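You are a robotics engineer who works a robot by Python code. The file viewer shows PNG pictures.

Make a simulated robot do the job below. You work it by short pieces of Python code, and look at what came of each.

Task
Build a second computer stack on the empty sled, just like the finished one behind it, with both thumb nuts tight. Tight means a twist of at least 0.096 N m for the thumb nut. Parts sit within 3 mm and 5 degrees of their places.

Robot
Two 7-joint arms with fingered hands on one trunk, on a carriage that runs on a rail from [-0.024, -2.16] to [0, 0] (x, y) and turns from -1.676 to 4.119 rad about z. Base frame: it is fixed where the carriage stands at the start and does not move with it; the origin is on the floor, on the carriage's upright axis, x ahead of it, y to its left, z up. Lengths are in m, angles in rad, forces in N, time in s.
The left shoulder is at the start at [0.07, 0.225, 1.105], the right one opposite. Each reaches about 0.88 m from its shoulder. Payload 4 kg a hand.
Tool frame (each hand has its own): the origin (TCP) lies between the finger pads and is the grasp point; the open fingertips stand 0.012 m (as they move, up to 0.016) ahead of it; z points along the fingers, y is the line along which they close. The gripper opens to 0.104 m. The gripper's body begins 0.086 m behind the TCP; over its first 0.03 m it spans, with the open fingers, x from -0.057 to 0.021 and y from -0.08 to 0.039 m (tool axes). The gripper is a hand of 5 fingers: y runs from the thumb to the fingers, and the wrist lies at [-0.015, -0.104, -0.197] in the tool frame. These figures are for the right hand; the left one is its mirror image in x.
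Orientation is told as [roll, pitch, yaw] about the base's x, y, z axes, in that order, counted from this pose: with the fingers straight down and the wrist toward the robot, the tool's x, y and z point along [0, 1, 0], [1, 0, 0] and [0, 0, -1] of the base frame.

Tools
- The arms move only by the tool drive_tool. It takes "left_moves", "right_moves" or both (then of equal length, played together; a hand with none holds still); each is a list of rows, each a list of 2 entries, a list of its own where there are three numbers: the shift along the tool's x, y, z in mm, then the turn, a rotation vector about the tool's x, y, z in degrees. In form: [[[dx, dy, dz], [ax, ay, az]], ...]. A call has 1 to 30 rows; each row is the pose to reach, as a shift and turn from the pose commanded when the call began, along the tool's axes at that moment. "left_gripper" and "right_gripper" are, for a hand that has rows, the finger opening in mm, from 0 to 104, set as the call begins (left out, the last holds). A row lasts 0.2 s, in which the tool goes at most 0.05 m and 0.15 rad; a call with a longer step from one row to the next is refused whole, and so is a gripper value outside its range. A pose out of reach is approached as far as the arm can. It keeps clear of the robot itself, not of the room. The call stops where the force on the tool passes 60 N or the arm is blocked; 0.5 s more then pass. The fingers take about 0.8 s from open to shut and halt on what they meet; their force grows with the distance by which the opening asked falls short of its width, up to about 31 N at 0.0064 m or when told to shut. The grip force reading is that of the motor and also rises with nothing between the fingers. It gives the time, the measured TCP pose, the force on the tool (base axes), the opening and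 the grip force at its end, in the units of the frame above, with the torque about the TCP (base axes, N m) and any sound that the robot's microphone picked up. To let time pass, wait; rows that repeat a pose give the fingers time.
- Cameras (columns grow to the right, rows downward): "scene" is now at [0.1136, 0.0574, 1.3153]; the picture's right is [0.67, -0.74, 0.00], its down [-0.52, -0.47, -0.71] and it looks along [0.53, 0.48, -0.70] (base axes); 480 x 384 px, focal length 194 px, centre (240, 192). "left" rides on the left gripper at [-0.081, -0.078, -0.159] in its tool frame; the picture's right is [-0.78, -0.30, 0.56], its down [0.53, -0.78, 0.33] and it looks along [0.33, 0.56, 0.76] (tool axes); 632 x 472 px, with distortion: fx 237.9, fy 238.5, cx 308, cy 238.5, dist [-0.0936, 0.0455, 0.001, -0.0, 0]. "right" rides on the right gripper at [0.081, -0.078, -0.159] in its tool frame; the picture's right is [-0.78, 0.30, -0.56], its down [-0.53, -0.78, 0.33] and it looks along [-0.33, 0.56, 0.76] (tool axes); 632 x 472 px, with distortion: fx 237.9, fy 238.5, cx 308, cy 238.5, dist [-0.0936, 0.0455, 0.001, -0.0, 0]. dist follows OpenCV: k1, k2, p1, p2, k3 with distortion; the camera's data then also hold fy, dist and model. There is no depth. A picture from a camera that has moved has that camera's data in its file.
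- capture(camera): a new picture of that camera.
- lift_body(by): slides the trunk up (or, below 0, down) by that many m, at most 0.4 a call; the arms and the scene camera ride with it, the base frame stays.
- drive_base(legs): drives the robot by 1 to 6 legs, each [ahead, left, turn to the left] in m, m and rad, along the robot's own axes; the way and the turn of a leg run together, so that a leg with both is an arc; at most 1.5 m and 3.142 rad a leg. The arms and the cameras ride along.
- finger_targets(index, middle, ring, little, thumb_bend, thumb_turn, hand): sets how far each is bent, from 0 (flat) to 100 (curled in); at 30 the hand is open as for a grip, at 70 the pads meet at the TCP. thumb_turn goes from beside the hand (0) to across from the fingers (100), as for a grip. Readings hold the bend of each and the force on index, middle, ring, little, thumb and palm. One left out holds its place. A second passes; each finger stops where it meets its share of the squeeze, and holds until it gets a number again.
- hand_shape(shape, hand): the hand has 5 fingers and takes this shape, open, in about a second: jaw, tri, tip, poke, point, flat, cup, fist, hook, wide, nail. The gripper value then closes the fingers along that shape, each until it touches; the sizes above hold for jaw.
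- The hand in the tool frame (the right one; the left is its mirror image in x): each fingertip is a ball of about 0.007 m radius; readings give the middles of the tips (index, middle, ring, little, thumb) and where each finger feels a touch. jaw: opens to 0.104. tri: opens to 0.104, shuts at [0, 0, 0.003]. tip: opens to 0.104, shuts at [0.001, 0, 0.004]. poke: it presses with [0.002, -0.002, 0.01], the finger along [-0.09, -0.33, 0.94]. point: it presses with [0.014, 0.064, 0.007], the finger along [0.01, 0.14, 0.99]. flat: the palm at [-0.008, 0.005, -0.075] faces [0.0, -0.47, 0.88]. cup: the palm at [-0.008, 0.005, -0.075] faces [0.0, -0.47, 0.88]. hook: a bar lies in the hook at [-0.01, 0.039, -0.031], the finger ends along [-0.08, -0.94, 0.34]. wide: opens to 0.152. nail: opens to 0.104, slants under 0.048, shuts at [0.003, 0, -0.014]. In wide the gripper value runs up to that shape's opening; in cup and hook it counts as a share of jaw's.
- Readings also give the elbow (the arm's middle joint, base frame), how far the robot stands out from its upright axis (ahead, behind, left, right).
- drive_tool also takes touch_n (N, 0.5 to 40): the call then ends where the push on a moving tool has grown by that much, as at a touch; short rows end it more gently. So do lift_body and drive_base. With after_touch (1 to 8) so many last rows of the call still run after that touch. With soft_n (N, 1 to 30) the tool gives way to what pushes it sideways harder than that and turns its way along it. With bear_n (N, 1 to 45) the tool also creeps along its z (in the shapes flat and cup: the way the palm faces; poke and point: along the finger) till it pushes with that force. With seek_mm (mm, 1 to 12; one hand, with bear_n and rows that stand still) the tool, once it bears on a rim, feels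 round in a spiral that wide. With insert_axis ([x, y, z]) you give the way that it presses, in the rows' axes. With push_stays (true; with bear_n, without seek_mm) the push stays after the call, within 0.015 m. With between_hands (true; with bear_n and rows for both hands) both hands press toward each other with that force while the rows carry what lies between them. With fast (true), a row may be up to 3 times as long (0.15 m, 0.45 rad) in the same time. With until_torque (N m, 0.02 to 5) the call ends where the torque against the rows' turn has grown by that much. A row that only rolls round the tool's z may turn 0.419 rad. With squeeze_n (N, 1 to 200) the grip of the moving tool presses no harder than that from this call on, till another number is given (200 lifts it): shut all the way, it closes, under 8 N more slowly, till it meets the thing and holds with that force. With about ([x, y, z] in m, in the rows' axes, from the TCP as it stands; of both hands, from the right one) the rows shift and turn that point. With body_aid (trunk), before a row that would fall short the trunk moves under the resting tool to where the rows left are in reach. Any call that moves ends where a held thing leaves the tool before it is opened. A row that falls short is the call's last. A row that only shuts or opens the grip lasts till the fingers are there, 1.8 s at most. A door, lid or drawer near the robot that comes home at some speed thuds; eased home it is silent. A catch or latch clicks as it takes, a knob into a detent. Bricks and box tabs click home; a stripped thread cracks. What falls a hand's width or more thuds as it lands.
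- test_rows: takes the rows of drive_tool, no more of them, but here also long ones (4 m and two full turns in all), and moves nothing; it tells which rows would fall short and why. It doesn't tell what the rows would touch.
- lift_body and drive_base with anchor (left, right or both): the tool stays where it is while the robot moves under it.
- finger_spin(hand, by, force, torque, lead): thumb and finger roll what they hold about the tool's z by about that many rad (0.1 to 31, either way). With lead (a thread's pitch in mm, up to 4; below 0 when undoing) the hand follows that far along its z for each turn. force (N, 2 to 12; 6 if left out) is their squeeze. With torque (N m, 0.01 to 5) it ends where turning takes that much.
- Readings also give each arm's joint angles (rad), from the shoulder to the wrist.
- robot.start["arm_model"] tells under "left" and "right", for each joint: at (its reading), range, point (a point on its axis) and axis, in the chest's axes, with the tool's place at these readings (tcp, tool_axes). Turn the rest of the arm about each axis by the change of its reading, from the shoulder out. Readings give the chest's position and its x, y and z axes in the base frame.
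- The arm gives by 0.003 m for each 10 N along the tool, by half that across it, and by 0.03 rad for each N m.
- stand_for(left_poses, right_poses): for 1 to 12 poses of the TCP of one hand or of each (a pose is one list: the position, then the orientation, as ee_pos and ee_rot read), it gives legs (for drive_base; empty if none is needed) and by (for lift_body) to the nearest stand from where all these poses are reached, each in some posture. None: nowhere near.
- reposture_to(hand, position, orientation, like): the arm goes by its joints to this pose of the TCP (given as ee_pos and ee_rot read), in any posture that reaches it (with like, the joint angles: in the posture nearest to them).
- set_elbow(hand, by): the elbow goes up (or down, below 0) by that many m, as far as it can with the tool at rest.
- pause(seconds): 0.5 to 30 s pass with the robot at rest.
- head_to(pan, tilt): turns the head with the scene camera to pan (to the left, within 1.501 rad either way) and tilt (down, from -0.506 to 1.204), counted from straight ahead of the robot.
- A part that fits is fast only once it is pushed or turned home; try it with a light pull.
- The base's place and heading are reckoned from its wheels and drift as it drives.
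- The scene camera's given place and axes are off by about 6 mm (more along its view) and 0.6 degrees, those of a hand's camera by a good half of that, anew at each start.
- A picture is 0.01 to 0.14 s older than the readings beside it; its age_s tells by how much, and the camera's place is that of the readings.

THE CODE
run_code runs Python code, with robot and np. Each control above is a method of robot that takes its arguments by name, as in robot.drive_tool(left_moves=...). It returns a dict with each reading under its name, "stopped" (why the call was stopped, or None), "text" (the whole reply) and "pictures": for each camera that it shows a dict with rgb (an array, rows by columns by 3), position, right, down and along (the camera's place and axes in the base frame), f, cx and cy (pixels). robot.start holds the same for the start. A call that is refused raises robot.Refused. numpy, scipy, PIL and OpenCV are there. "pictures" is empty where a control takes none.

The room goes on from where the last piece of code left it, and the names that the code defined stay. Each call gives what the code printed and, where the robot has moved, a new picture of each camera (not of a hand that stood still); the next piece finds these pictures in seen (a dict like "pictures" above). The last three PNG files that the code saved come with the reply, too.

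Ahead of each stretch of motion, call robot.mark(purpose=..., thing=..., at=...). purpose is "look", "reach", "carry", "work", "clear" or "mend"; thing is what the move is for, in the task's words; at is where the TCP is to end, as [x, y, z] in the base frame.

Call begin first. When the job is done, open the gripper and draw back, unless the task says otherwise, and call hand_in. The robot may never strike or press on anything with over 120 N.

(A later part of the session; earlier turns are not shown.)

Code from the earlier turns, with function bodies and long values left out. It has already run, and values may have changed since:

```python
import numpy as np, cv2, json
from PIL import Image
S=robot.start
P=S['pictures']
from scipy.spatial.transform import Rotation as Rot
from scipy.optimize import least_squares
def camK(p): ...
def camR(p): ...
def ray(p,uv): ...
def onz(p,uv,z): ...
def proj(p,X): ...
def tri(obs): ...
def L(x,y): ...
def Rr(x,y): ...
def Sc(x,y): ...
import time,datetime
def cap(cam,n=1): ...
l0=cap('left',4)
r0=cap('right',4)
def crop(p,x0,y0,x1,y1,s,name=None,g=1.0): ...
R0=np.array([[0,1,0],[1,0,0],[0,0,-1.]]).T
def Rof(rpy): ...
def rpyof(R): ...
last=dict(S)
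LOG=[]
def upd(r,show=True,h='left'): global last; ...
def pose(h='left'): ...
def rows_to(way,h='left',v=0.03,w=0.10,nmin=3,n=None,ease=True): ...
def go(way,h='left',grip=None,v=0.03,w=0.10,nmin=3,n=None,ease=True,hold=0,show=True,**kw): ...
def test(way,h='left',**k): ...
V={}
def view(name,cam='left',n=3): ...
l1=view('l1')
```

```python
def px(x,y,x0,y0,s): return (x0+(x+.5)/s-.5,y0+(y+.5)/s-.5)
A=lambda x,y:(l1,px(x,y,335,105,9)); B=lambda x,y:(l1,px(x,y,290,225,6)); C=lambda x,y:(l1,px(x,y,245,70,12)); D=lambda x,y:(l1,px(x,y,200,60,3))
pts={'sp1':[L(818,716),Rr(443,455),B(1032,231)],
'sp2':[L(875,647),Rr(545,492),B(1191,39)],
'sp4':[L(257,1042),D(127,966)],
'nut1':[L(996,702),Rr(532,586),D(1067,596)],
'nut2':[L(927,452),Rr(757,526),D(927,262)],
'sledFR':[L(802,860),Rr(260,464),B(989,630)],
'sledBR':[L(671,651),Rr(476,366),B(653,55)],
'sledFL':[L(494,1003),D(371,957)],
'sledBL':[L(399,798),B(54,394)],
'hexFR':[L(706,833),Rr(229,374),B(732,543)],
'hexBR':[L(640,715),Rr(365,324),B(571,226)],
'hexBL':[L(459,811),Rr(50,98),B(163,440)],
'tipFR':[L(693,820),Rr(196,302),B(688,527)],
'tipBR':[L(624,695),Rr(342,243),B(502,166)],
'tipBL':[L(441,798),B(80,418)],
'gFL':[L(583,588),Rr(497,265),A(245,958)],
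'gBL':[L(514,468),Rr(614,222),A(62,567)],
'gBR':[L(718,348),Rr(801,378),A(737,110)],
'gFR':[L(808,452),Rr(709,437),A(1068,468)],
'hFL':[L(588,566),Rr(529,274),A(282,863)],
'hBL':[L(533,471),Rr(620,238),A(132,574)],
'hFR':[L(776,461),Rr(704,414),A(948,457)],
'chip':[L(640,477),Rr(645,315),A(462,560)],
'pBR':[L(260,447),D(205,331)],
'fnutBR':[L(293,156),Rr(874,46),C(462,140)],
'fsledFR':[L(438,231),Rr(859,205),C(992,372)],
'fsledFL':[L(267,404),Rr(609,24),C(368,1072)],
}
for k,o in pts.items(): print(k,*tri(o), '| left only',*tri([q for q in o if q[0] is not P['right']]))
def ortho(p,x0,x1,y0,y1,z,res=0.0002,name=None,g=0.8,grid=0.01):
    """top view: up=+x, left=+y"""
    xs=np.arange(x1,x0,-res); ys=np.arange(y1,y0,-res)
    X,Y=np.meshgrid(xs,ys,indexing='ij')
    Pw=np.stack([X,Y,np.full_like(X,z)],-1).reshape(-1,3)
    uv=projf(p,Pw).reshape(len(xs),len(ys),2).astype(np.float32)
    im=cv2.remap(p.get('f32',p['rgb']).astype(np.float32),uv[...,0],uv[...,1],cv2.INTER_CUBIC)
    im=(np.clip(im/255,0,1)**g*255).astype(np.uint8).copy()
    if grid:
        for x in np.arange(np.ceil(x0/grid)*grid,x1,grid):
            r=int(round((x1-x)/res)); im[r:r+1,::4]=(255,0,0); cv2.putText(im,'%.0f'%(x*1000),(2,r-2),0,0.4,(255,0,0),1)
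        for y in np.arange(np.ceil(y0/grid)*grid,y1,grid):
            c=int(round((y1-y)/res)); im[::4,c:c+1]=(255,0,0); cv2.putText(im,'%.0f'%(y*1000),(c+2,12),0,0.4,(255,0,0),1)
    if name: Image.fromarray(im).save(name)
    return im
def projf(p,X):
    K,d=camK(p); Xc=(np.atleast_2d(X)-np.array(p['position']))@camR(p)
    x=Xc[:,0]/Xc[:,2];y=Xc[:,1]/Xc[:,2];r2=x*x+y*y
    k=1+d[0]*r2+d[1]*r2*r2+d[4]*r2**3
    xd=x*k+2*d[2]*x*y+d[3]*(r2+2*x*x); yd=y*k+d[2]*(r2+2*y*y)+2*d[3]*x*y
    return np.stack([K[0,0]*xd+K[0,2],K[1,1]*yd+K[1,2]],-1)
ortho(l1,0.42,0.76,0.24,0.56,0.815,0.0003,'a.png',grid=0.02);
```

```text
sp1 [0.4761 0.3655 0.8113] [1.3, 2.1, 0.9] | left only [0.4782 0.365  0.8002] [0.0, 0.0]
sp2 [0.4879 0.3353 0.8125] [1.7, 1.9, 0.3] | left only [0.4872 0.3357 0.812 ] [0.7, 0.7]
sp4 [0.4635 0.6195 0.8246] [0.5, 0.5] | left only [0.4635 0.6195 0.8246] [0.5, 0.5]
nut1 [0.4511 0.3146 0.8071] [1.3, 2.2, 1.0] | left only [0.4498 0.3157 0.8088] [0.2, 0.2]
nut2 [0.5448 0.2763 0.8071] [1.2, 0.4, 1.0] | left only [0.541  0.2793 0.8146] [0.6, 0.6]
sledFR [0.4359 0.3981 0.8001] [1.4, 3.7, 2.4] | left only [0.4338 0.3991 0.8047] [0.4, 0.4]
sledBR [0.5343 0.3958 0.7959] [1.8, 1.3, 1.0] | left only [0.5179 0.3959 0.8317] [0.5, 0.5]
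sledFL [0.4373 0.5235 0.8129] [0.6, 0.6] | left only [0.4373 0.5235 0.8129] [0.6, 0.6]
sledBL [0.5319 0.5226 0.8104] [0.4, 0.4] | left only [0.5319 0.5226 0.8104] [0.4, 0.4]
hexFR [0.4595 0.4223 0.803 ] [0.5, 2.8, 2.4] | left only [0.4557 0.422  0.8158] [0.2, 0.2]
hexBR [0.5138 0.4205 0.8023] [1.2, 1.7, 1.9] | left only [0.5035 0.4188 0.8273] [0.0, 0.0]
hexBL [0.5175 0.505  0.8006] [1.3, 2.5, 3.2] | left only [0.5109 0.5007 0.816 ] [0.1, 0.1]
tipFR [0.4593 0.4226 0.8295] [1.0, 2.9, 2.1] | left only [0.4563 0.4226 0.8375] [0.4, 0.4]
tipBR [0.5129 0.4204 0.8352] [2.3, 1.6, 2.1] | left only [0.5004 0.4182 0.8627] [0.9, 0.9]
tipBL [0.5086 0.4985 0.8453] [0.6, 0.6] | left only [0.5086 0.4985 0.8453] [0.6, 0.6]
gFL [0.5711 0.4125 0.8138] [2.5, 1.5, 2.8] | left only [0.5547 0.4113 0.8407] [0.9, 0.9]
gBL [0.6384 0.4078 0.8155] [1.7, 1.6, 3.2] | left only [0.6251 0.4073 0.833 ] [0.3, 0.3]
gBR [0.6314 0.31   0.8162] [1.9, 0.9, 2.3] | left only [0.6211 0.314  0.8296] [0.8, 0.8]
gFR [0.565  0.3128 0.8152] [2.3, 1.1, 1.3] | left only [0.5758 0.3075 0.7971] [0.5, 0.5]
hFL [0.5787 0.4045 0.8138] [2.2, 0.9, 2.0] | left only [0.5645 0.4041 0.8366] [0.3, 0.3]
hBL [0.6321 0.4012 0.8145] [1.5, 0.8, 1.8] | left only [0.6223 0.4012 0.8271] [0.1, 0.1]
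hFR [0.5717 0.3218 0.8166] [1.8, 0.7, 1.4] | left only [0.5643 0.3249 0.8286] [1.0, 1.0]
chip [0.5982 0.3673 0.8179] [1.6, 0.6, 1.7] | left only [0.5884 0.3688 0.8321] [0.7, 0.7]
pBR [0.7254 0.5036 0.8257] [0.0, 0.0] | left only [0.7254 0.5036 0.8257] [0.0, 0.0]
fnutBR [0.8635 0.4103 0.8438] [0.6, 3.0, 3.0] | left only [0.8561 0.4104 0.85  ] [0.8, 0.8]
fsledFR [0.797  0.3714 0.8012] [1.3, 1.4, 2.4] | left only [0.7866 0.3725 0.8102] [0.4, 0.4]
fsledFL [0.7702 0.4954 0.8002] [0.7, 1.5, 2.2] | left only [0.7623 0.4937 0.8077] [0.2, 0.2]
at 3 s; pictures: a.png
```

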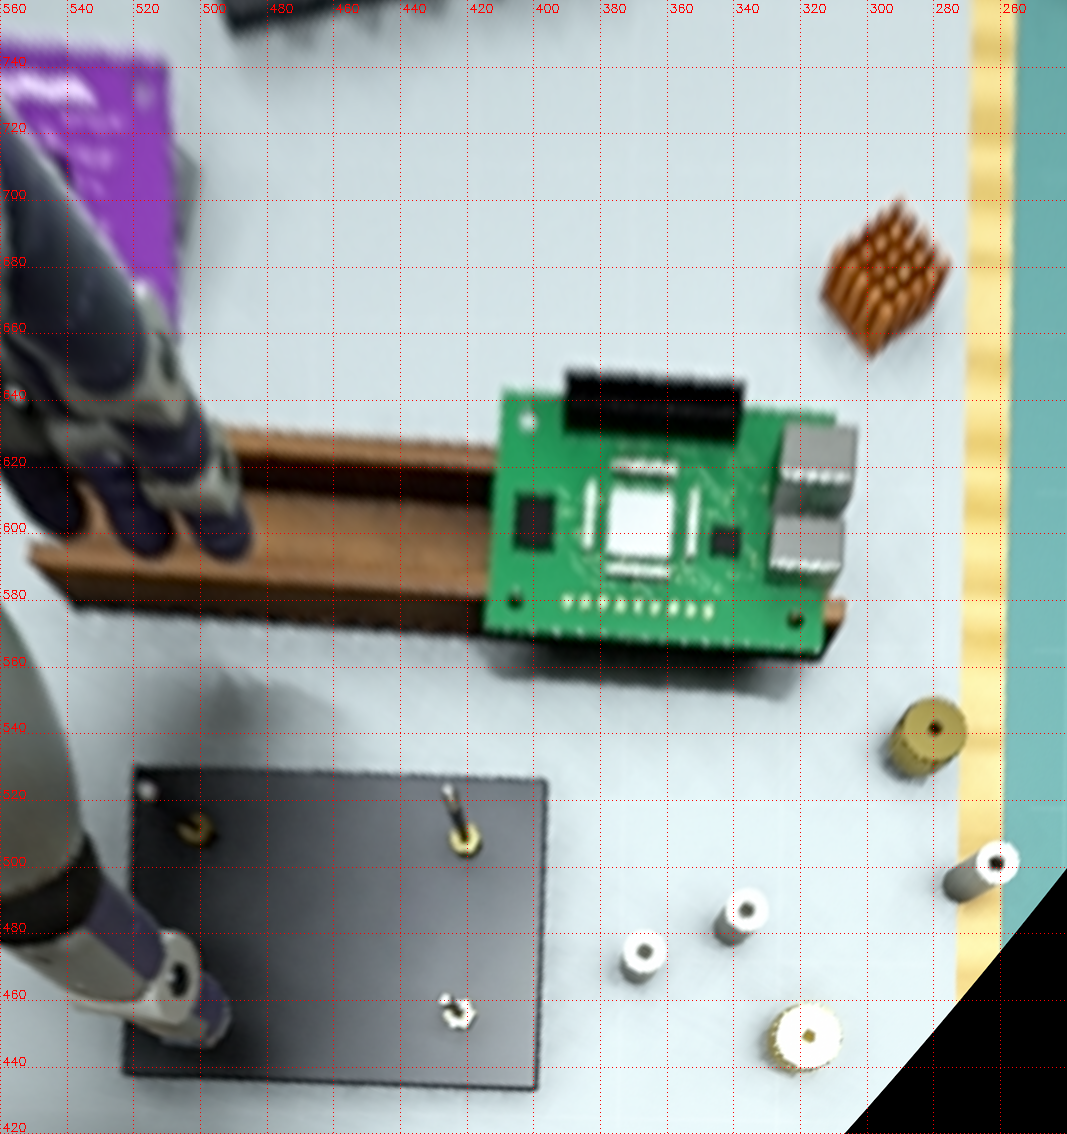

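```python
print(last['left_fingertips'])
robot.mark(purpose="reach",thing="green computer board",at=[0.602,0.360,0.855])
upd(robot.hand_shape(shape='tri',hand='left'))
print(last['left_fingertips'],last['left_bend'])
go([((0.602,0.360,0.855),(0,0,-0.07))],grip=90)
print(last['left_fingertips'],last['left_bend'])
l2=view('l2')
crop(l2,200,120,560,472,3,'a.png')
for n in('l0','l1','l2'):
    p=V[n];t=np.array(p['st']['left_ee_pos']);R=Rof(p['st']['left_ee_rot'])
    print(R.T@(p['position']-t),(R.T@camR(p)).T.ravel())
```

```text
[[-0.0064, 0.0521, 0.0043], [0.0106, 0.052, 0.0043], [0.0277, 0.0529, 0.0004], [0.0425, 0.0491, -0.0149], [0.0001, -0.0529, 0.0034]]
t 3.8 stopped None
   ee_pos [0.5004, 0.4715, 0.8766];   ee_rot [-0.001, 0.001, 0.001];   contact_force [-0.3, -0.6, -0.1];   torque [-0.02, 0.0, 0.02];   finger_gap 0.0993;   grip_force 0.1;   finger forces [0.1, 0.1, 0.0, 0.0, 0.1, 0.0];   elbow [0.1139, 0.5109, 0.9241];
[[-0.0088, 0.0577, 0.0021], [0.009, 0.0587, 0.0037], [0.0254, -0.007, -0.0523], [0.037, -0.0094, -0.0571], [0.0, -0.0586, 0.0013]] [30.0, 30.0, 93.0, 93.0, 33.0, 97.0]
t 5.7 stopped None
   ee_pos [0.6033, 0.3581, 0.8527];   ee_rot [0.0, 0.0, -0.075];   contact_force [0.8, -0.4, -0.8];   torque [-0.01, 0.0, 0.01];   finger_gap 0.0915;   grip_force 0.1;   finger forces [0.0, 0.1, 0.0, 0.0, 0.0, 0.1];   elbow [0.2247, 0.4549, 0.9052];
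   extra {"left joints allow a turn about the tool's z of": [2.793, -1.222]}
[[-0.0088, 0.0519, 0.0041], [0.0095, 0.0512, 0.0034], [0.0246, -0.0065, -0.056], [0.0356, -0.0079, -0.0618], [0.0, -0.052, 0.0027]] [35.0, 35.0, 95.0, 96.0, 35.0, 98.0]
[-0.082  -0.0779 -0.1582] [-0.7751 -0.2961  0.5582  0.5357 -0.7763  0.3322  0.3349  0.5565  0.7603]
[-0.0805 -0.0768 -0.1568] [-0.7752 -0.2949  0.5587  0.5351 -0.7765  0.3326  0.3358  0.5568  0.7597]
[-0.0806 -0.0777 -0.1597] [-0.7771 -0.2945  0.5562  0.5325 -0.7788  0.3316  0.3355  0.5539  0.762 ]
at 6 s; pictures: scene, left, a.png
```

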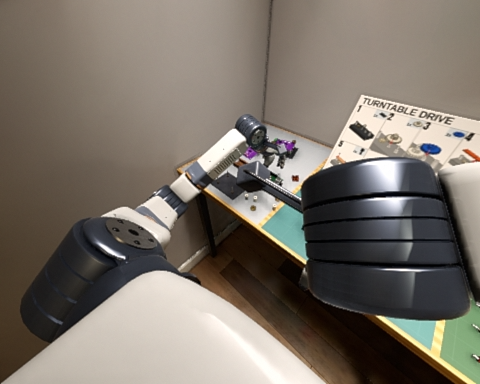

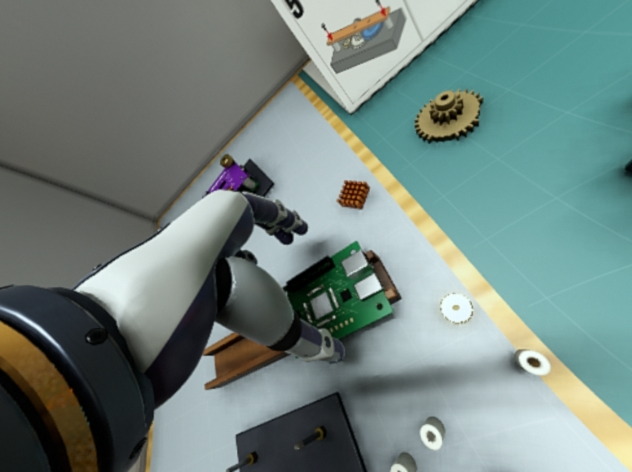

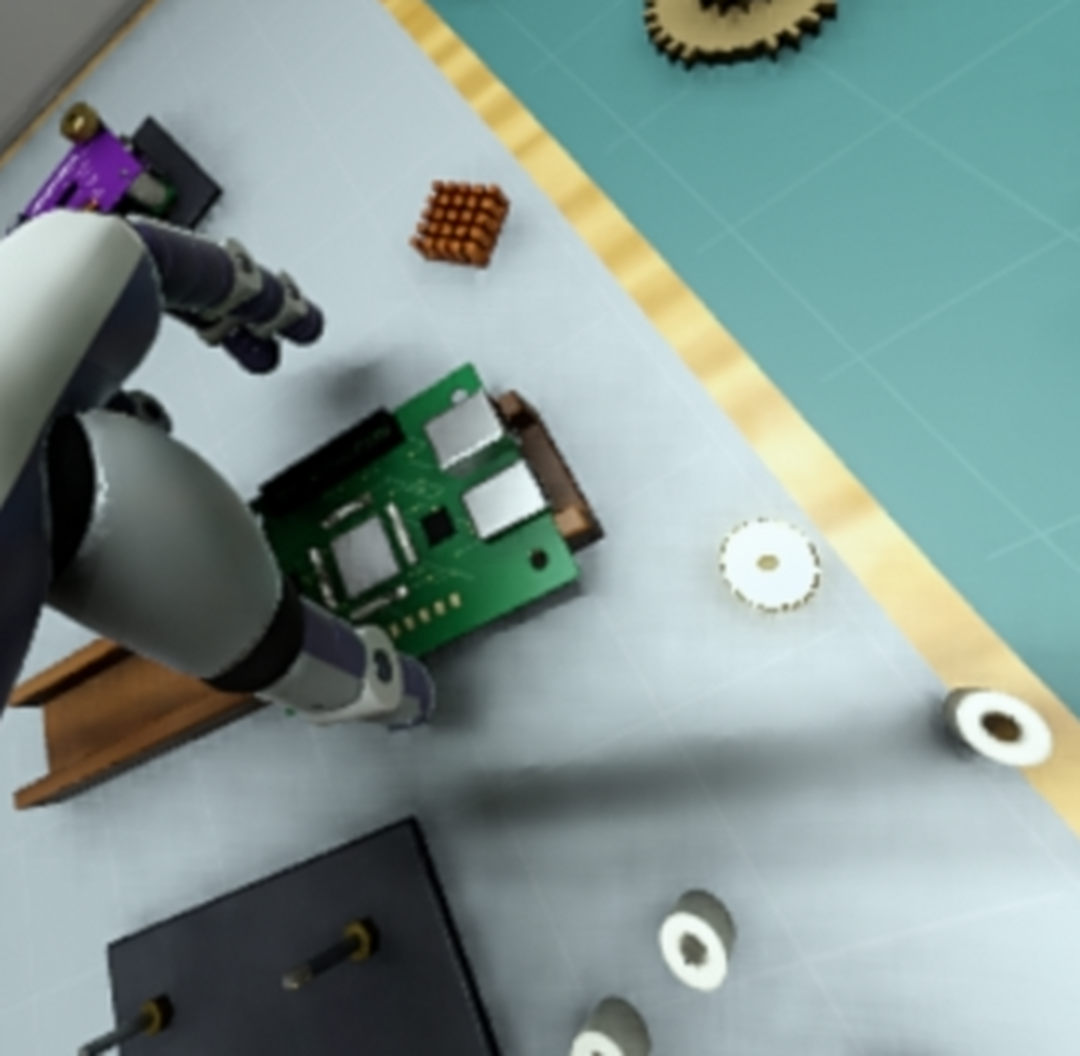

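```python
crop(l2,280,230,410,350,9,'a.png',0.7)
crop(l2,215,380,455,472,5,'b.png',0.6)
crop(l2,325,165,385,225,14,'c.png',0.7)
print(l1['position'],l2['position'],seen['left']['position'])
```

```text
[0.4233 0.3901 1.033 ] [0.5198 0.2835 1.0124] [0.5198 0.2835 1.0124]
at 6 s; pictures: a.png, b.png, c.png
```

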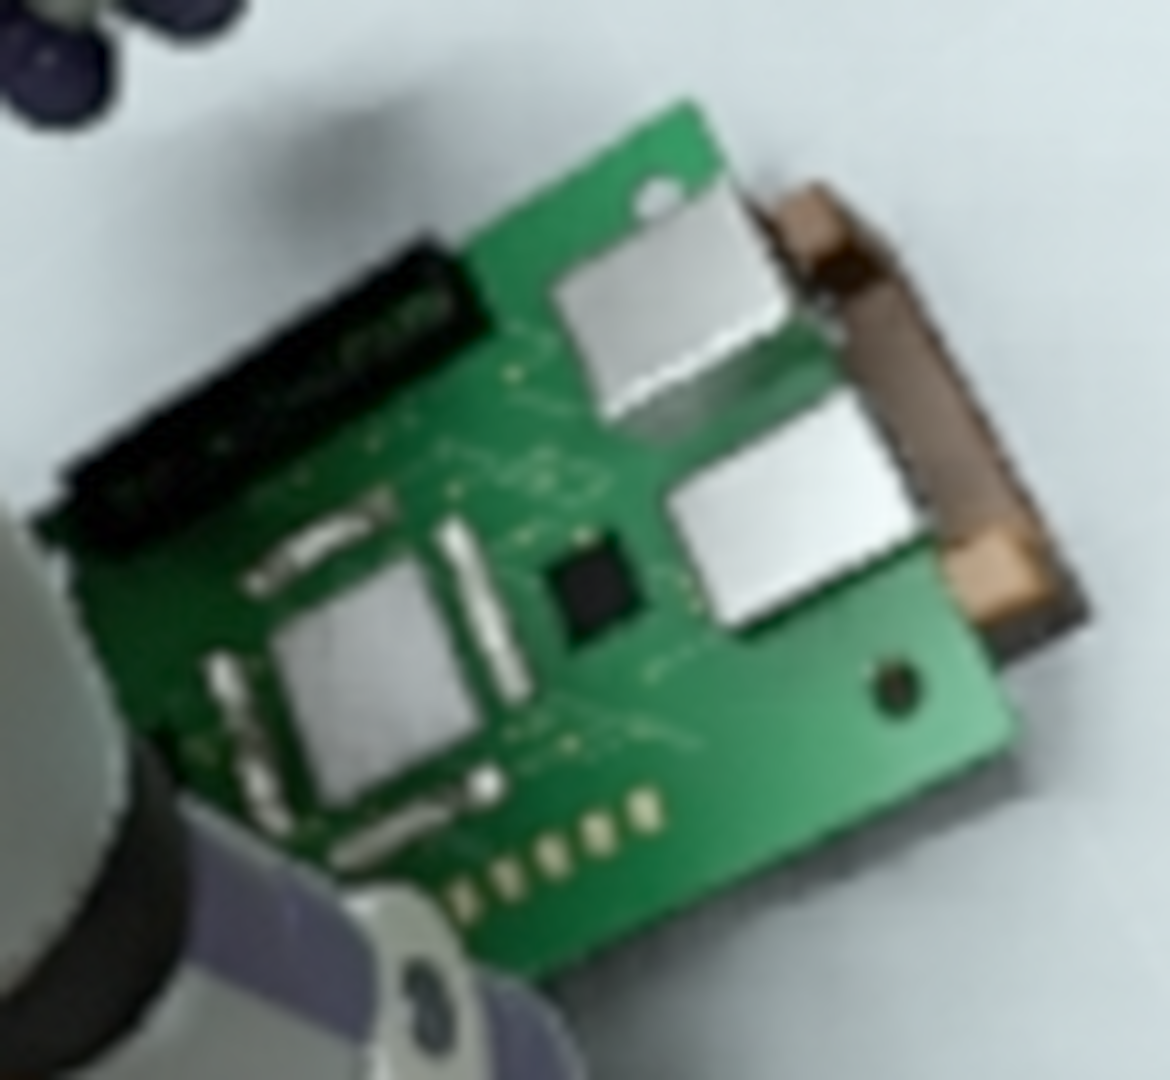

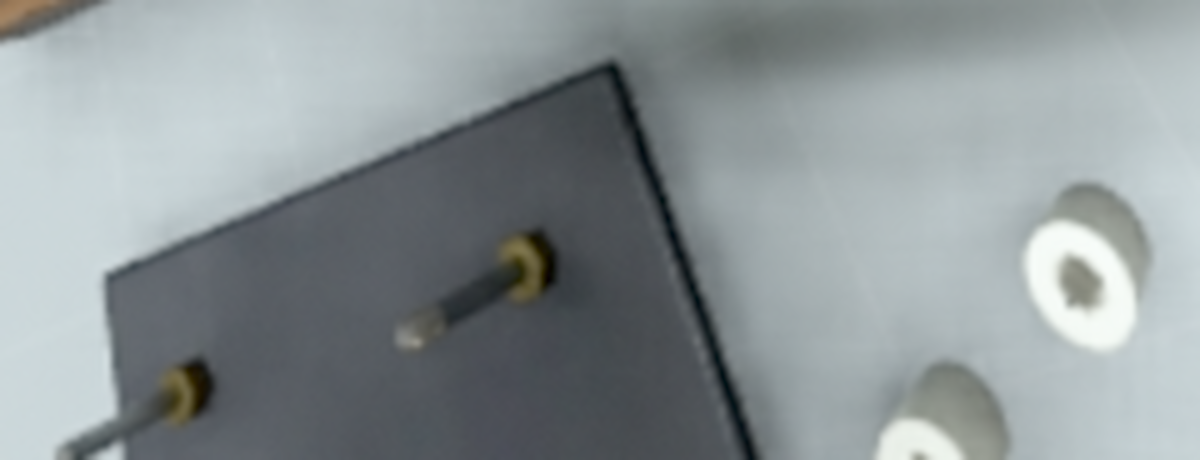

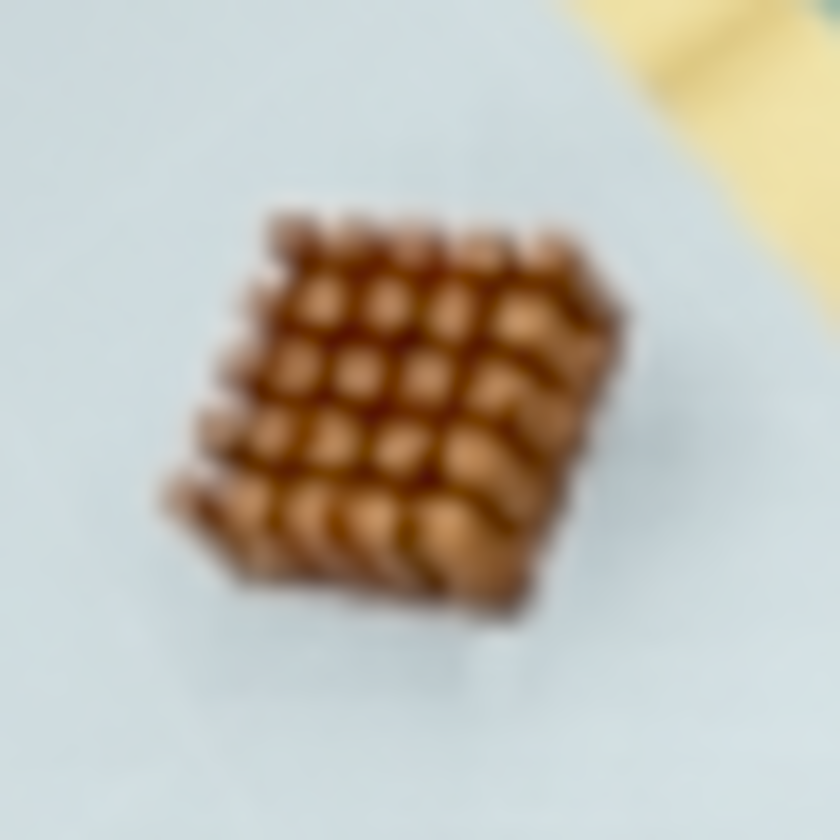

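```python
from scipy.ndimage import map_coordinates, gaussian_filter
def orth(M): u,_,v=np.linalg.svd(M); return u@v
MOUNT={'left':(np.array([-0.081,-0.078,-0.159]),orth(np.array([[-0.776,-0.2955,0.5567],[0.5345,-0.777,0.3321],[0.335,0.5558,0.7607]]).T))}
Mx=np.diag([-1,1,1.])
MOUNT['right']=(Mx@MOUNT['left'][0],Mx@MOUNT['left'][1]@np.diag([-1,1,1.]))
def rv(v): return cv2.Rodrigues(np.array(v,float))[0]
def Rz(a): c,s=np.cos(a),np.sin(a); return np.array([[c,-s,0],[s,c,0],[0,0,1.]])
Q={};PR={}
def par(n,v,s=None,force=False):
    if n in Q and not force: return
    Q[n]=np.atleast_1d(np.array(v,float)).copy(); PR[n]=(Q[n].copy(),np.broadcast_to(np.array(s if s is not None else 1.0,float),Q[n].shape).copy())
for c in('left','right'): par('m_'+c,np.zeros(6),[.003]*3+[.006]*3)
def addview(n):
    p=V[n];c=p['cam'];mp,mR=MOUNT[c]
    Rt1=camR(p)@mR.T; t1=p['position']-Rt1@mp
    t2=np.array(p['st'][c+'_ee_pos']);Rt2=Rof(p['st'][c+'_ee_rot'])
    p['t0']=(t1+t2)/2;p['R0']=orth(Rt1+Rt2)
    p['g']=gaussian_filter(p['f32'],(0.5,0.5,0))
    par('v_'+n,np.zeros(6),[.0006]*3+[.0015]*3,force=True)
def tool(q,n):
    p=V[n];d=q['v_'+n]; return p['t0']+d[:3],rv(d[3:])@p['R0']
def cam(q,n):
    p=V[n];t,R=tool(q,n);mp,mR=MOUNT[p['cam']];m=q['m_'+p['cam']]
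    return t+R@(mp+m[:3]),R@mR@rv(m[3:])
def pj(C,X):
    Xc=(np.atleast_2d(X)-C[0])@C[1]
    x=Xc[:,0]/Xc[:,2];y=Xc[:,1]/Xc[:,2];r2=x*x+y*y
    k=1-0.0936*r2+0.0455*r2*r2
    xd=x*k+0.002*x*y; yd=y*k+0.001*(r2+2*y*y)
    return np.stack([237.9*xd+308,238.5*yd+238.5],-1)
def cal(n):
    p=dict(V[n]);C=cam(Q,n);p['position']=C[0];p['right'],p['down'],p['along']=C[1].T;return p
for n in V: addview(n)
# ---- models: each gives 3D points from the parameters
par('zt',0.795,0.02)
par('sled',[0.486,0.461,-0.033],[.02,.02,.2]); par('sdim',[0.048,0.064,0.004],[.01,.01,.003])
par('pat',[0.027,0.041],.01); par('hexh',0.004,.004); par('studh',[0.030,0.036],.02)
par('grn',[0.601,0.361,0.816,0,0,-0.07],[.02,.02,.02,.003,.003,.2]); par('gdim',[0.035,0.049],.01); par('rh',0.002,.002)
SG={'FL':(-1,1),'FR':(-1,-1),'BL':(1,1),'BR':(1,-1)}
def sledp(q,loc,key='sled'):
    s=q[key]; return np.array([s[0],s[1],q['zt'][0]])+np.atleast_2d(loc)@Rz(s[2]).T
def scorner(k,top=1,key='sled'): return lambda q,n:sledp(q,[SG[k][0]*q['sdim'][0],SG[k][1]*q['sdim'][1],top*q['sdim'][2]],key)
def hexp(k,key='sled'): return lambda q,n:sledp(q,[SG[k][0]*q['pat'][0],SG[k][1]*q['pat'][1],q['sdim'][2]+q['hexh'][0]],key)
def tipp(k,key='sled'): return lambda q,n:sledp(q,[SG[k][0]*q['pat'][0],SG[k][1]*q['pat'][1],q['sdim'][2]+q['studh'][int(k in('FL','BR'))]],key)
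def body(q,key,loc):
    s=q[key]; return s[:3]+np.atleast_2d(loc)@(Rz(s[5])@rv([s[3],s[4],0])).T
def gcorner(k,key='grn'): return lambda q,n:body(q,key,[SG[k][0]*q['gdim'][0],SG[k][1]*q['gdim'][1],0])
def ghole(k,key='grn'): return lambda q,n:body(q,key,[SG[k][0]*q['pat'][0],SG[k][1]*q['pat'][1],-0.0004])
par('sph',0.018,.01);par('nuth',0.012,.01)
for k,v in dict(sp1=(.476,.3655),sp2=(.488,.335),sp3=(.502,.262),sp4=(.466,.62),nut1=(.451,.315),nut2=(.545,.276)).items(): par(k,v,.02)
def topp(k): return lambda q,n:np.array([[q[k][0],q[k][1],q['zt'][0]+q['sph' if k[0]=='s' else 'nuth'][0]]])
par('chip',[0,0.006,0.002],.01)
def chipp(key='grn'): return lambda q,n:body(q,key,q['chip'])
def free(k): return lambda q,n:q[k][None]
PO=[]
def ob(n,f,uv,s=0.4,tag=''): PO.append((n,f,np.array(uv,float),s,tag))
l_=lambda x,y:('l0',px(x,y,280,110,5)); r_=lambda x,y:('r0',px(x,y,0,0,4))
A=lambda x,y:('l1',px(x,y,335,105,9)); B=lambda x,y:('l1',px(x,y,290,225,6)); C=lambda x,y:('l1',px(x,y,245,70,12)); D=lambda x,y:('l1',px(x,y,200,60,3))
E=lambda x,y:('l2',px(x,y,280,230,9)); F=lambda x,y:('l2',px(x,y,215,380,5)); G=lambda x,y:('l2',px(x,y,200,120,3)); H=lambda x,y:('l2',px(x,y,325,165,14))
par('fsled',[0.82,0.44,0.2],[.05,.05,.5])
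def obs(f,tag,*o,s=0.4):
    for n,uv in o: ob(n,f,uv,s,tag)
obs(topp('sp1'),'sp1',l_(818,716),r_(443,455),B(1032,231))
obs(topp('sp2'),'sp2',l_(875,647),r_(545,492),B(1191,39),F(1080,283))
obs(topp('sp3'),'sp3',l_(1046,504),r_(733,587),G(1001,726),('l1',(583,160.3)))
obs(topp('sp4'),'sp4',l_(257,1042),D(127,966))
obs(topp('nut1'),'nut1',l_(996,702),r_(532,586),D(1067,596))
obs(topp('nut2'),'nut2',l_(927,452),r_(757,526),D(927,262),G(768,562))
obs(scorner('FR'),'sFR',l_(802,860),B(989,630),s=.8);obs(scorner('BR'),'sBR',l_(671,651),B(653,55),F(606,62),s=.8)
obs(scorner('FL'),'sFL',l_(494,1003),D(371,957),s=.8);obs(scorner('BL'),'sBL',l_(399,798),B(54,394),F(105,274),s=.8)
obs(hexp('FR'),'xFR',l_(706,833),r_(229,374),B(732,543));obs(hexp('BR'),'xBR',l_(640,715),r_(365,324),B(571,226),F(523,267))
obs(hexp('BL'),'xBL',l_(459,811),r_(50,98),B(163,440),F(182,394))
obs(tipp('FR'),'tFR',l_(693,820),r_(196,302),B(688,527),s=.6);obs(tipp('BR'),'tBR',l_(624,695),r_(342,243),B(502,166),F(406,336),s=.6);obs(tipp('BL'),'tBL',l_(441,798),B(80,418),F(65,456),s=.6)
obs(gcorner('FL'),'gFL',l_(583,588),r_(497,265),A(245,958),s=.6);obs(gcorner('BL'),'gBL',l_(514,468),r_(614,222),A(62,567),s=.6)
obs(gcorner('BR'),'gBR',l_(718,348),r_(801,378),A(737,110),E(692,92),s=.6);obs(gcorner('FR'),'gFR',r_(709,437),A(1068,468),E(1025,733),s=.6)
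obs(ghole('FL'),'hFL',l_(588,566),r_(529,274),A(282,863));obs(ghole('BL'),'hBL',l_(533,471),r_(620,238),A(132,574));obs(ghole('FR'),'hFR',l_(776,461),r_(704,414),A(948,457),E(897,688));obs(ghole('BR'),'hBR',E(660,203))
obs(chipp(),'chip',l_(640,477),r_(645,315),A(462,560),E(373,677))
obs(scorner('FR',0,'fsled'),'fFR',l_(438,231),r_(859,207),C(992,385),G(222,192),s=.8);obs(scorner('FL',0,'fsled'),'fFL',l_(267,406),C(368,1075),s=.8)
par('hs',[0.68,0.29,0.0,0.7],[.02,.02,.0001,1]); par('hsd',[0.005,0.012],.005)
def pin(i,j,key='hs'): return lambda q,n:np.array([q[key][0],q[key][1],q['zt'][0]+q['hsd'][1]])+np.array([[i*q['hsd'][0],j*q['hsd'][0],0]])@Rz(q[key][3]).T
for (i,j),xy in {(0,0):(358,374),(1,0):(388,304),(-1,0):(333,443),(0,-1):(426,378),(0,1):(295,370),(1,1):(321,301),(-1,-1):(400,450),(1,-2):(520,319),(-1,-2):(465,455),(-2,-1):(374,518),(-2,-2):(444,524),(0,-2):(494,388),(1,-1):(451,310)}.items(): obs(pin(i,j),'pin',H(*xy))
obs(pin(0,0),'pin',D(630,87),l_(695,252),r_(886,372),s=1)
EO=[]
def solve(keys=None,views=None,verbose=True):
    po=[o for o in PO if views is None or o[0] in views]; eo=[o for o in EO if views is None or o[0] in views]
    keys=list(Q) if keys is None else keys
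    sl={};i=0
    for k in keys: sl[k]=slice(i,i+len(Q[k]));i+=len(Q[k])
    x0=np.concatenate([Q[k] for k in keys]);pm=np.concatenate([PR[k][0] for k in keys]);ps=np.concatenate([PR[k][1] for k in keys])
    vs={o[0] for o in po}|{o[0] for o in eo}
    def res(x):
        q=dict(Q)
        for k in keys:q[k]=x[sl[k]]
        Cs={n:cam(q,n) for n in vs}
        r=[((pj(Cs[n],f(q,n))[0]-uv)/s) for n,f,uv,s,t in po]
        r+=[((pj(Cs[n],f(q,n)[idx])-uv)*nr).sum(1)/s for n,f,idx,uv,nr,s,t in eo]
        r=np.concatenate(r); r=np.sign(r)*np.sqrt(2*4*(np.sqrt(1+r*r/4)-1))
        return np.r_[r,(x-pm)/ps]
    o=least_squares(res,x0,x_scale=np.minimum(ps,0.005),method='lm',max_nfev=12*len(x0),diff_step=None)
    cov=np.linalg.inv(o.jac.T@o.jac);sd=np.sqrt(np.diag(cov))
    for k in keys:
        Q[k]=o.x[sl[k]].copy()
        if verbose: print(k,(Q[k]*1000).round(1),'+-',(sd[sl[k]]*1000).round(1))
    if verbose: print('rms',np.sqrt(np.mean(o.fun**2)))
    return o
def report(th=0.8,views=None):
    for n,f,uv,s,t in PO:
        if views and n not in views: continue
        e=pj(cam(Q,n),f(Q,n))[0]-uv
        if np.linalg.norm(e)>th: print(n,t,e.round(2))
t=time.time();solve();report();print(time.time()-t)
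```

```text
m_left [-2.1  1.9  3.8 -0.2 -2.2 -5. ] +- [2.2 2.2 2.3 2.7 2.2 3.1]
m_right [ 1.6 -1.4 -3.4  1.2 -5.3  2.6] +- [2.2 2.2 2.3 3.4 3.5 3.7]
v_l0 [ 0.  -0.1  0.  -0.2 -0.2  0.5] +- [0.5 0.5 0.6 1.4 1.4 1.2]
v_r0 [-0.1  0.1  0.1  0.4  0.1  0. ] +- [0.6 0.6 0.6 1.5 1.5 1.5]
v_l1 [ 0.2  0.1 -0.3  0.1 -0.3  0.2] +- [0.4 0.4 0.4 1.3 1.4 1.2]
v_l2 [-0.2 -0.1  0.1  0.3  0.2 -0.3] +- [0.5 0.5 0.5 1.4 1.4 1.2]
zt [803.3] +- [3.]
sled [484.7 458.7 -30.8] +- [2.4 2.3 3.9]
sdim [47.3 63.   4.3] +- [0.3 0.4 1.7]
pat [25.8 40. ] +- [0.1 0.2]
hexh [6.4] +- [0.6]
studh [31.9 37.9] +- [0.7 0.8]
grn [596.7 361.3 823.9   1.    0.7 -64.1] +- [2.4 2.3 2.5 2.7 2.9 4.6]
gdim [33.8 47.8] +- [0.3 0.3]
rh [2.] +- [2.]
sph [17.3] +- [1.7]
nuth [10.6] +- [1.8]
sp1 [474.6 365.2] +- [2.3 2.2]
sp2 [486.6 336. ] +- [2.3 2.2]
sp3 [500.5 263.9] +- [2.2 2.2]
sp4 [464.9 618. ] +- [2.6 2.7]
nut1 [451.3 315.7] +- [2.2 2.2]
nut2 [542.9 278.4] +- [2.3 2.2]
chip [-3.   5.8  1.7] +- [0.5 0.3 0.8]
fsled [826.1 444.4 227.9] +- [ 3.7  2.9 18.8]
hs [ 682.5  291.3    0.  -887.9] +- [ 3.   2.4  0.1 14.9]
hsd [ 5.6 12.3] +- [0.1 2.3]
rms 0.46918286086449973
l0 gFL [-0.82  0.12]
r0 gFR [-0.51 -0.69]
l1 pin [-1.94 -0.71]
l0 pin [-0.58 -0.74]
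r0 pin [ 1.06 -0.48]
7.736255407333374
at 6 s; pictures: none, as the robot has not moved
```

```python
def sphere_outline(Cm,c,r,N=48):
    d=c-Cm[0];L_=np.linalg.norm(d);d=d/L_
    a=np.cross(d,[0.3,0.1,1]);a/=np.linalg.norm(a);b=np.cross(d,a)
    th=np.linspace(0,2*np.pi,N,endpoint=False);rr=r*np.sqrt(1-(r/L_)**2)
    return c-d*r*r/L_+rr*(np.cos(th)[:,None]*a+np.sin(th)[:,None]*b)
def show(n,box,s,curves=(),pts=(),name='a.png',g=0.7,col=(255,0,0)):
    x0,y0,x1,y1=[int(round(b)) for b in box]; x0=max(x0,0);y0=max(y0,0)
    im=crop(V[n],x0,y0,x1,y1,s,None,g).copy();Cm=cam(Q,n)
    T=lambda X:((pj(Cm,X)-[x0,y0]+.5)*s-.5)
    for c in curves:
        for u in T(c): cv2.circle(im,(int(round(u[0]*4)),int(round(u[1]*4))),4,col,-1,cv2.LINE_AA,2)
    for c in pts:
        for u in T(c): cv2.drawMarker(im,(int(round(u[0])),int(round(u[1]))),(0,255,255),cv2.MARKER_CROSS,12,1)
    if name: Image.fromarray(im).save(name)
    return im
def tipsw(q,n):
    t,R=tool(q,n);return t+np.array(V[n]['st'][V[n]['cam']+'_fingertips'])@R.T
for n,nm in(('l2','a.png'),('l0','b.png')):
    T=tipsw(Q,n);Cm=cam(Q,n)
    cs=[sphere_outline(Cm,T[i],0.007) for i in(0,1,4)]
    a=show(n,(255,195,320,255),10,cs,[T],None,.5);b=show(n,(295,320,360,380),10,cs,[T],None,.5)
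    Image.fromarray(np.hstack([a,b])).save(nm)
```

```text
at 6 s; pictures: a.png, b.png
```

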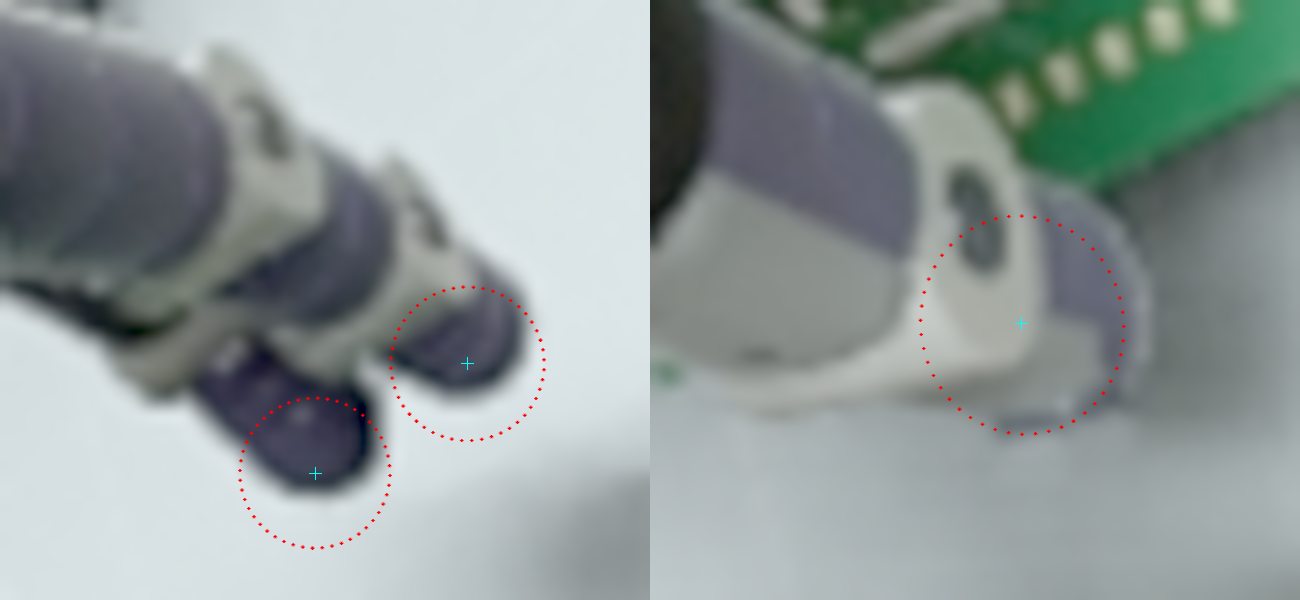

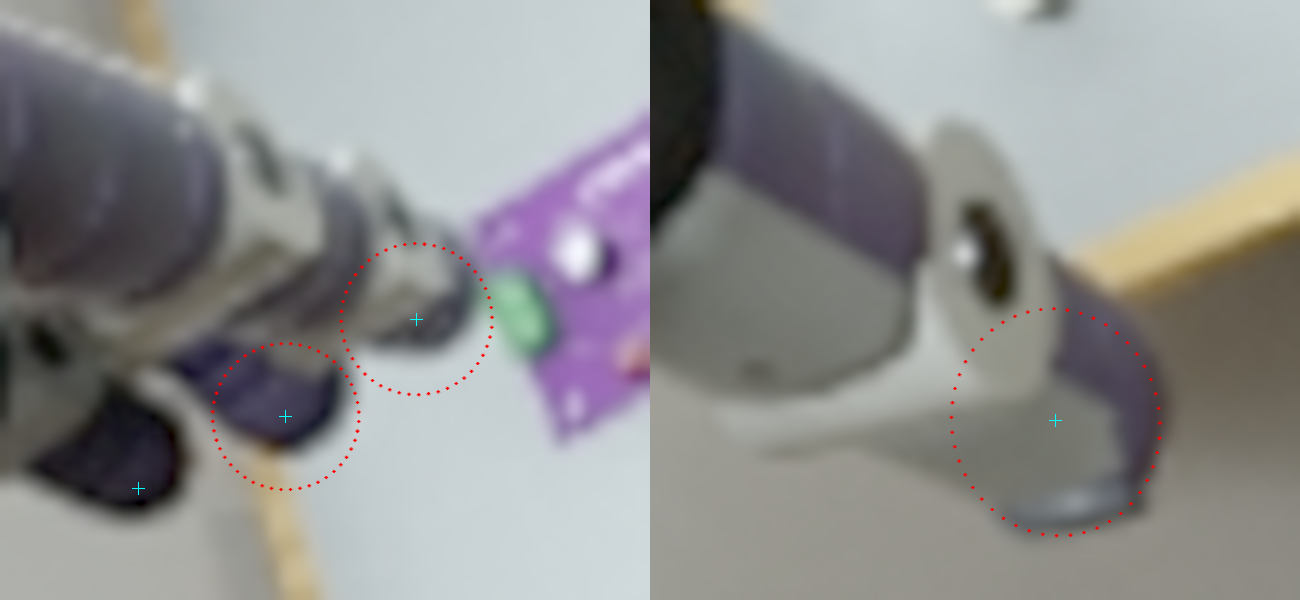

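```python
def ftip(i): return lambda q,n:tipsw(q,n)[i][None]
for n,d in {'l2':{0:(460,335),1:(310,428),4:(380,302)},'l0':{0:(412,290),1:(280,382),4:(400,402)}}.items():
    for i,xy in d.items(): ob(n,ftip(i),px(*xy,*((255,195) if i<4 else (295,320)),10),1.0,'ftip')
PO[:]=[o for o in PO if not(o[4]=='pin' and o[3]==1)]
def line(fa,fb,N=20,a=0.06,b=0.94):
    u=np.linspace(a,b,N)[:,None]
    return lambda q,n:fa(q,n)*(1-u)+fb(q,n)*u
def circ(fc,rk,N=24,dz=0):
    th=np.linspace(0,2*np.pi,N,endpoint=False);U=np.stack([np.cos(th),np.sin(th),0*th],1)
    return lambda q,n:fc(q,n)+U*(q[rk][0] if isinstance(rk,str) else rk)+[0,0,dz]
def edges(n,f,tag,closed=False,rng=1.8,s=0.3,minG=8,mask=None,pol=0,ch=None,add=True):
    Cm=cam(Q,n);uv=pj(Cm,f(Q,n))
    tg=(np.roll(uv,-1,0)-np.roll(uv,1,0)) if closed else np.gradient(uv,axis=0)
    tg/=np.linalg.norm(tg,axis=1)[:,None];nr=np.stack([-tg[:,1],tg[:,0]],1)
    ts=np.arange(-rng-.5,rng+.51,.1)
    G_=V[n]['g']; prof=0
    for o in(-.5,0,.5):
        pp=uv[:,None]+nr[:,None]*ts[None,:,None]+o*tg[:,None]
        prof=prof+np.stack([map_coordinates(G_[...,c],[pp[...,1],pp[...,0]],order=3,mode='nearest') for c in range(3)],-1)/3
    d=prof[:,10:]-prof[:,:-10];tt=ts[5:-5]
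    if ch is not None: g=d@np.array(ch,float); g=g*pol if pol else abs(g)
    else: g=np.linalg.norm(d,axis=2)/1.732 if not pol else d.mean(2)*pol
    j=g.argmax(1);ok=(j>0)&(j<len(tt)-1)&(g.max(1)>minG)&(uv[:,0]>3)&(uv[:,0]<628)&(uv[:,1]>3)&(uv[:,1]<468)
    if mask is not None: ok&=mask(uv)
    idx=np.where(ok)[0];e=uv[idx]+nr[idx]*tt[j[idx]][:,None]
    EO[:]=[o for o in EO if not(o[0]==n and o[6]==tag)]
    if len(idx) and add: EO.append((n,f,idx,e,nr[idx],s,tag))
    return len(idx),(tt[j[idx]].mean().round(2),tt[j[idx]].std().round(2)) if len(idx) else None
solve();report()
```

```text
m_left [-0.1  1.2  6.4 -1.4 -1.9 -6.2] +- [0.7 0.7 1.  2.5 2.2 2.7]
m_right [ 2.7 -1.6 -1.6  0.7 -6.8  0.8] +- [1.7 1.7 1.8 3.2 3.3 3.4]
v_l0 [ 0.1 -0.1  0.1 -0.2 -0.2  0.4] +- [0.5 0.5 0.6 1.3 1.4 1.2]
v_r0 [-0.1  0.1  0.1  0.3  0.1  0.1] +- [0.6 0.6 0.6 1.5 1.5 1.5]
v_l1 [ 0.2  0.1 -0.4  0.2 -0.1  0. ] +- [0.4 0.4 0.4 1.3 1.4 1.2]
v_l2 [-0.1 -0.2  0.2  0.1 -0.  -0.1] +- [0.5 0.5 0.5 1.4 1.4 1.2]
zt [800.3] +- [2.1]
sled [483.7 460.7 -29.2] +- [0.7 0.8 3.5]
sdim [47.3 63.1  4.5] +- [0.3 0.3 1.8]
pat [25.9 40. ] +- [0.1 0.2]
hexh [6.4] +- [0.6]
studh [32. 38.] +- [0.7 0.8]
grn [596.1 363.4 820.8   0.9   0.7 -62.1] +- [0.9 0.7 1.4 2.7 2.9 4.3]
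gdim [33.8 47.9] +- [0.3 0.3]
rh [2.] +- [2.]
sph [17.5] +- [1.8]
nuth [10.7] +- [1.8]
sp1 [473.8 367.1] +- [0.7 0.8]
sp2 [485.8 337.9] +- [0.7 0.7]
sp3 [499.8 265.6] +- [0.8 0.8]
sp4 [463.7 620.1] +- [1.  1.4]
nut1 [450.5 317.5] +- [0.7 0.8]
nut2 [542.3 280.3] +- [0.9 0.8]
chip [-3.   5.8  1.7] +- [0.5 0.3 0.8]
fsled [825.3 446.8 230.6] +- [ 2.8  1.5 18.7]
hs [ 682.4  293.5    0.  -886.1] +- [ 4.4  0.9  0.1 14.9]
hsd [ 5.6 12.2] +- [0.2 4.9]
rms 0.4635802586847086
l0 gFL [-0.83  0.11]
r0 gFR [-0.5  -0.69]
l2 ftip [0.01 1.51]
l2 ftip [-0.94 -0.16]
at 6 s; pictures: none, as the robot has not moved
```

```python
CUR={}
def pose(h='left'):
    if h in CUR and CUR[h][0]==last['time_s']: return CUR[h][1].copy(),CUR[h][2].copy()
    return np.array(last[h+'_ee_pos'],float),Rof(last[h+'_ee_rot'])
def setcur(n):
    t,R=tool(Q,n);CUR[V[n]['cam']]=(V[n]['st']['time_s'],t,R);return t,rpyof(R)
print(setcur('l2'))
g=Q['grn'];tgt=body(Q,'grn',[0,-0.002,0])[0];tgt[2]=0.8250
robot.mark(purpose="reach",thing="green computer board",at=tgt.tolist())
go([(tgt,(0,0,g[5]))],grip=80,v=0.008,touch_n=6)
print(last['left_fingertips'])
l3=view('l3');addview('l3')
show('l3',(230,190,420,380),6,[line(gcorner(a),gcorner(b))(Q,'l3') for a,b in(('FL','FR'),('FR','BR'),('BR','BL'),('BL','FL'))],[tipsw(Q,'l3')]+[ghole(k)(Q,'l3') for k in SG]);
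```

```text
(array([0.6031, 0.3581, 0.8532]), array([-0.0002,  0.0007, -0.074 ]))
t 7.4 stopped None
   ee_pos [0.5938, 0.3622, 0.8255];   ee_rot [-0.002, 0.002, -0.063];   contact_force [0.3, 0.6, -0.5];   torque [-0.03, 0.03, -0.01];   finger_gap 0.0812;   grip_force 0.1;   finger forces [0.0, 0.1, 0.0, 0.0, 0.0, 0.1];   elbow [0.2047, 0.4572, 0.8947];
   extra {"left joints allow a turn about the tool's z of": [2.967, -1.222]}
[[-0.0094, 0.0468, 0.0035], [0.0088, 0.0465, 0.0043], [0.0255, -0.0072, -0.0554], [0.037, -0.008, -0.0606], [-0.0007, -0.048, 0.0026]]
at 7 s; pictures: scene, left, a.png
```

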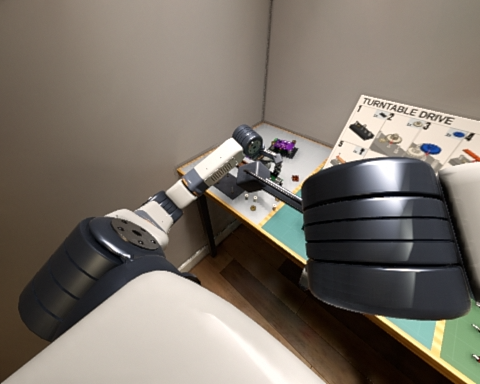

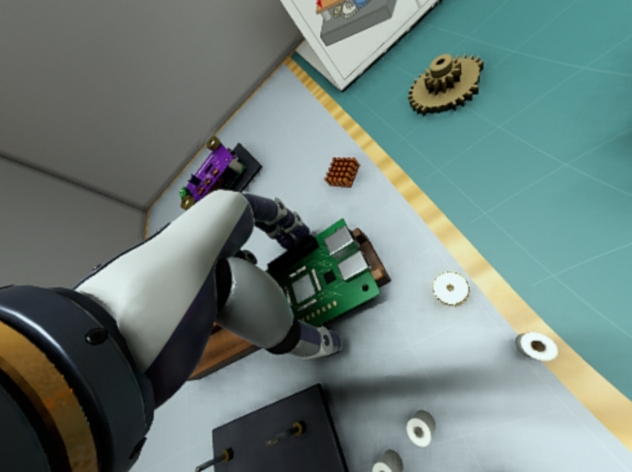

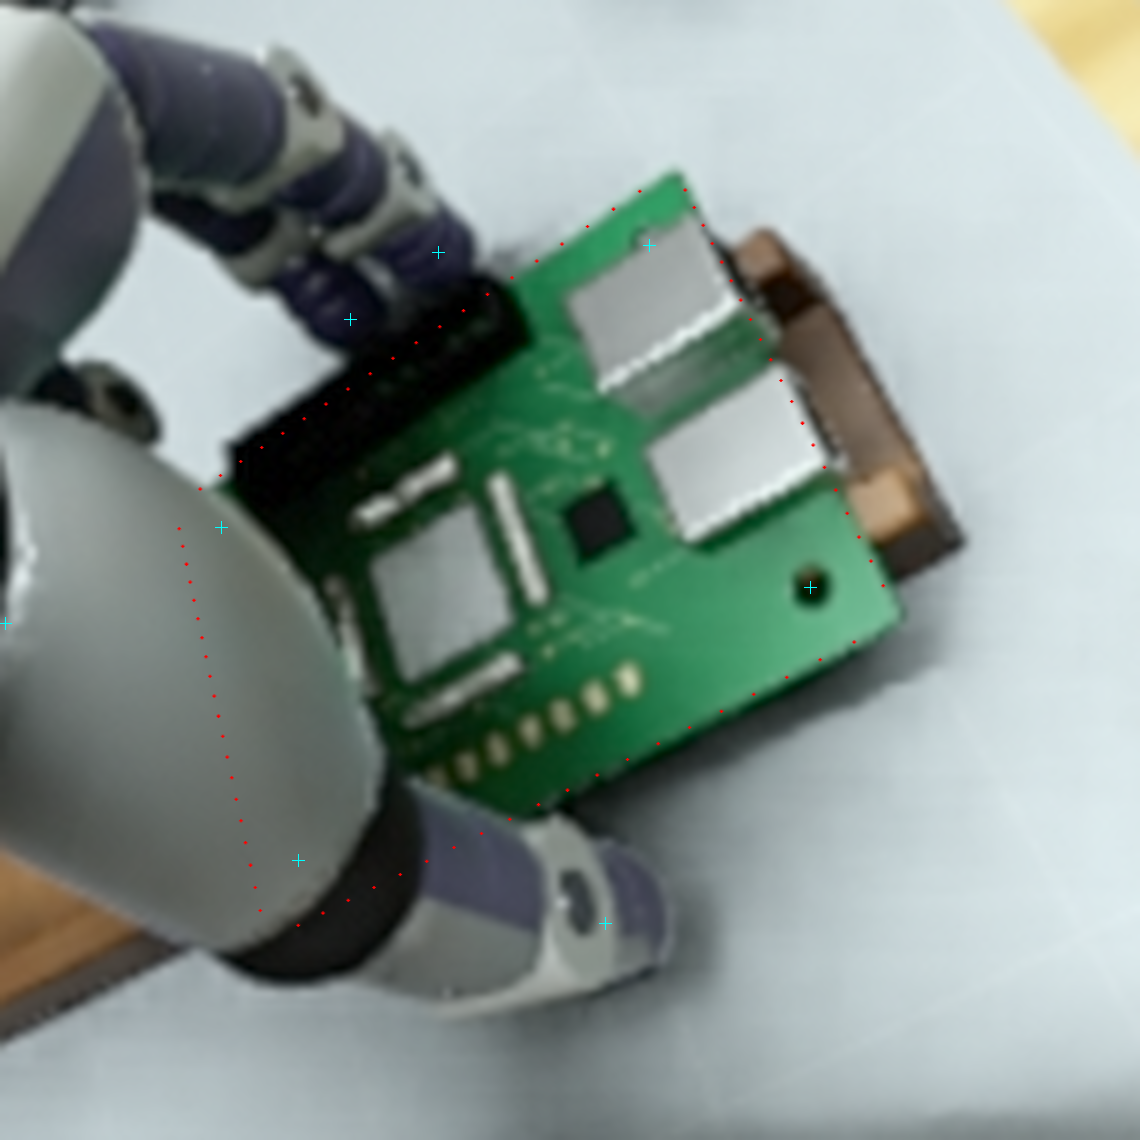

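```python
J=lambda x,y:('l3',px(x,y,230,190,6))
def gfeat(k,key='grn'): return lambda q,n:body(q,key,q[k])
par('g_sm',[-0.004,-0.02,0.001],.01);par('g_pad0',[-0.023,-0.016,0],[.01,.01,.0002]);par('g_padd',0.0052,.002)
def gpad(i,key='grn'): return lambda q,n:body(q,key,q['g_pad0']+[0,i*q['g_padd'][0],0])
obs(gfeat('g_sm'),'sm',A(667,455),E(595,590),J(598,522),s=.3)
for i,xy in enumerate([(722,590),(680,614),(637,640),(596,666),(555,692),(513,716),(473,741),(432,766),(393,792)]): obs(gpad(i),'pad',A(*xy),s=.3)
for i,xy in enumerate([(646,808),(600,832),(552,855),(507,880),(462,904)]): obs(gpad(i),'pad',E(*xy),s=.3)
for i,xy in enumerate([(628,680),(595,697),(563,714),(531,731),(499,748),(468,765)]): obs(gpad(i),'pad',J(*xy),s=.3)
obs(chipp(),'chip',J(441,591),s=.3);obs(ghole('FR'),'hFR',J(812,587),s=.3);obs(gcorner('BR'),'gBR',J(679,167),s=.5);obs(gcorner('FR'),'gFR',J(906,617),s=.5)
obs(ftip(0),'ftip',J(433,246),s=1);obs(ftip(1),'ftip',J(337,314),s=1);obs(ftip(4),'ftip',J(603,910),s=1)
a=show('l3',(185,375,455,472),5,[],[hexp(k)(Q,'l3') for k in SG]+[tipp(k)(Q,'l3') for k in SG]+[topp(k)(Q,'l3') for k in('sp1','sp2')]+[scorner(k)(Q,'l3') for k in SG],'a.png',.6)
a=show('l3',(420,255,570,375),8,[],[topp(k)(Q,'l3') for k in('sp3','nut2')],'b.png',1.0)
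a=show('l3',(170,125,370,215),6,[],[pin(i,j)(Q,'l3') for i in(-2,0,2) for j in(-2,0,2)],'c.png',.6)
```

```text
at 7 s; pictures: a.png, b.png, c.png
```

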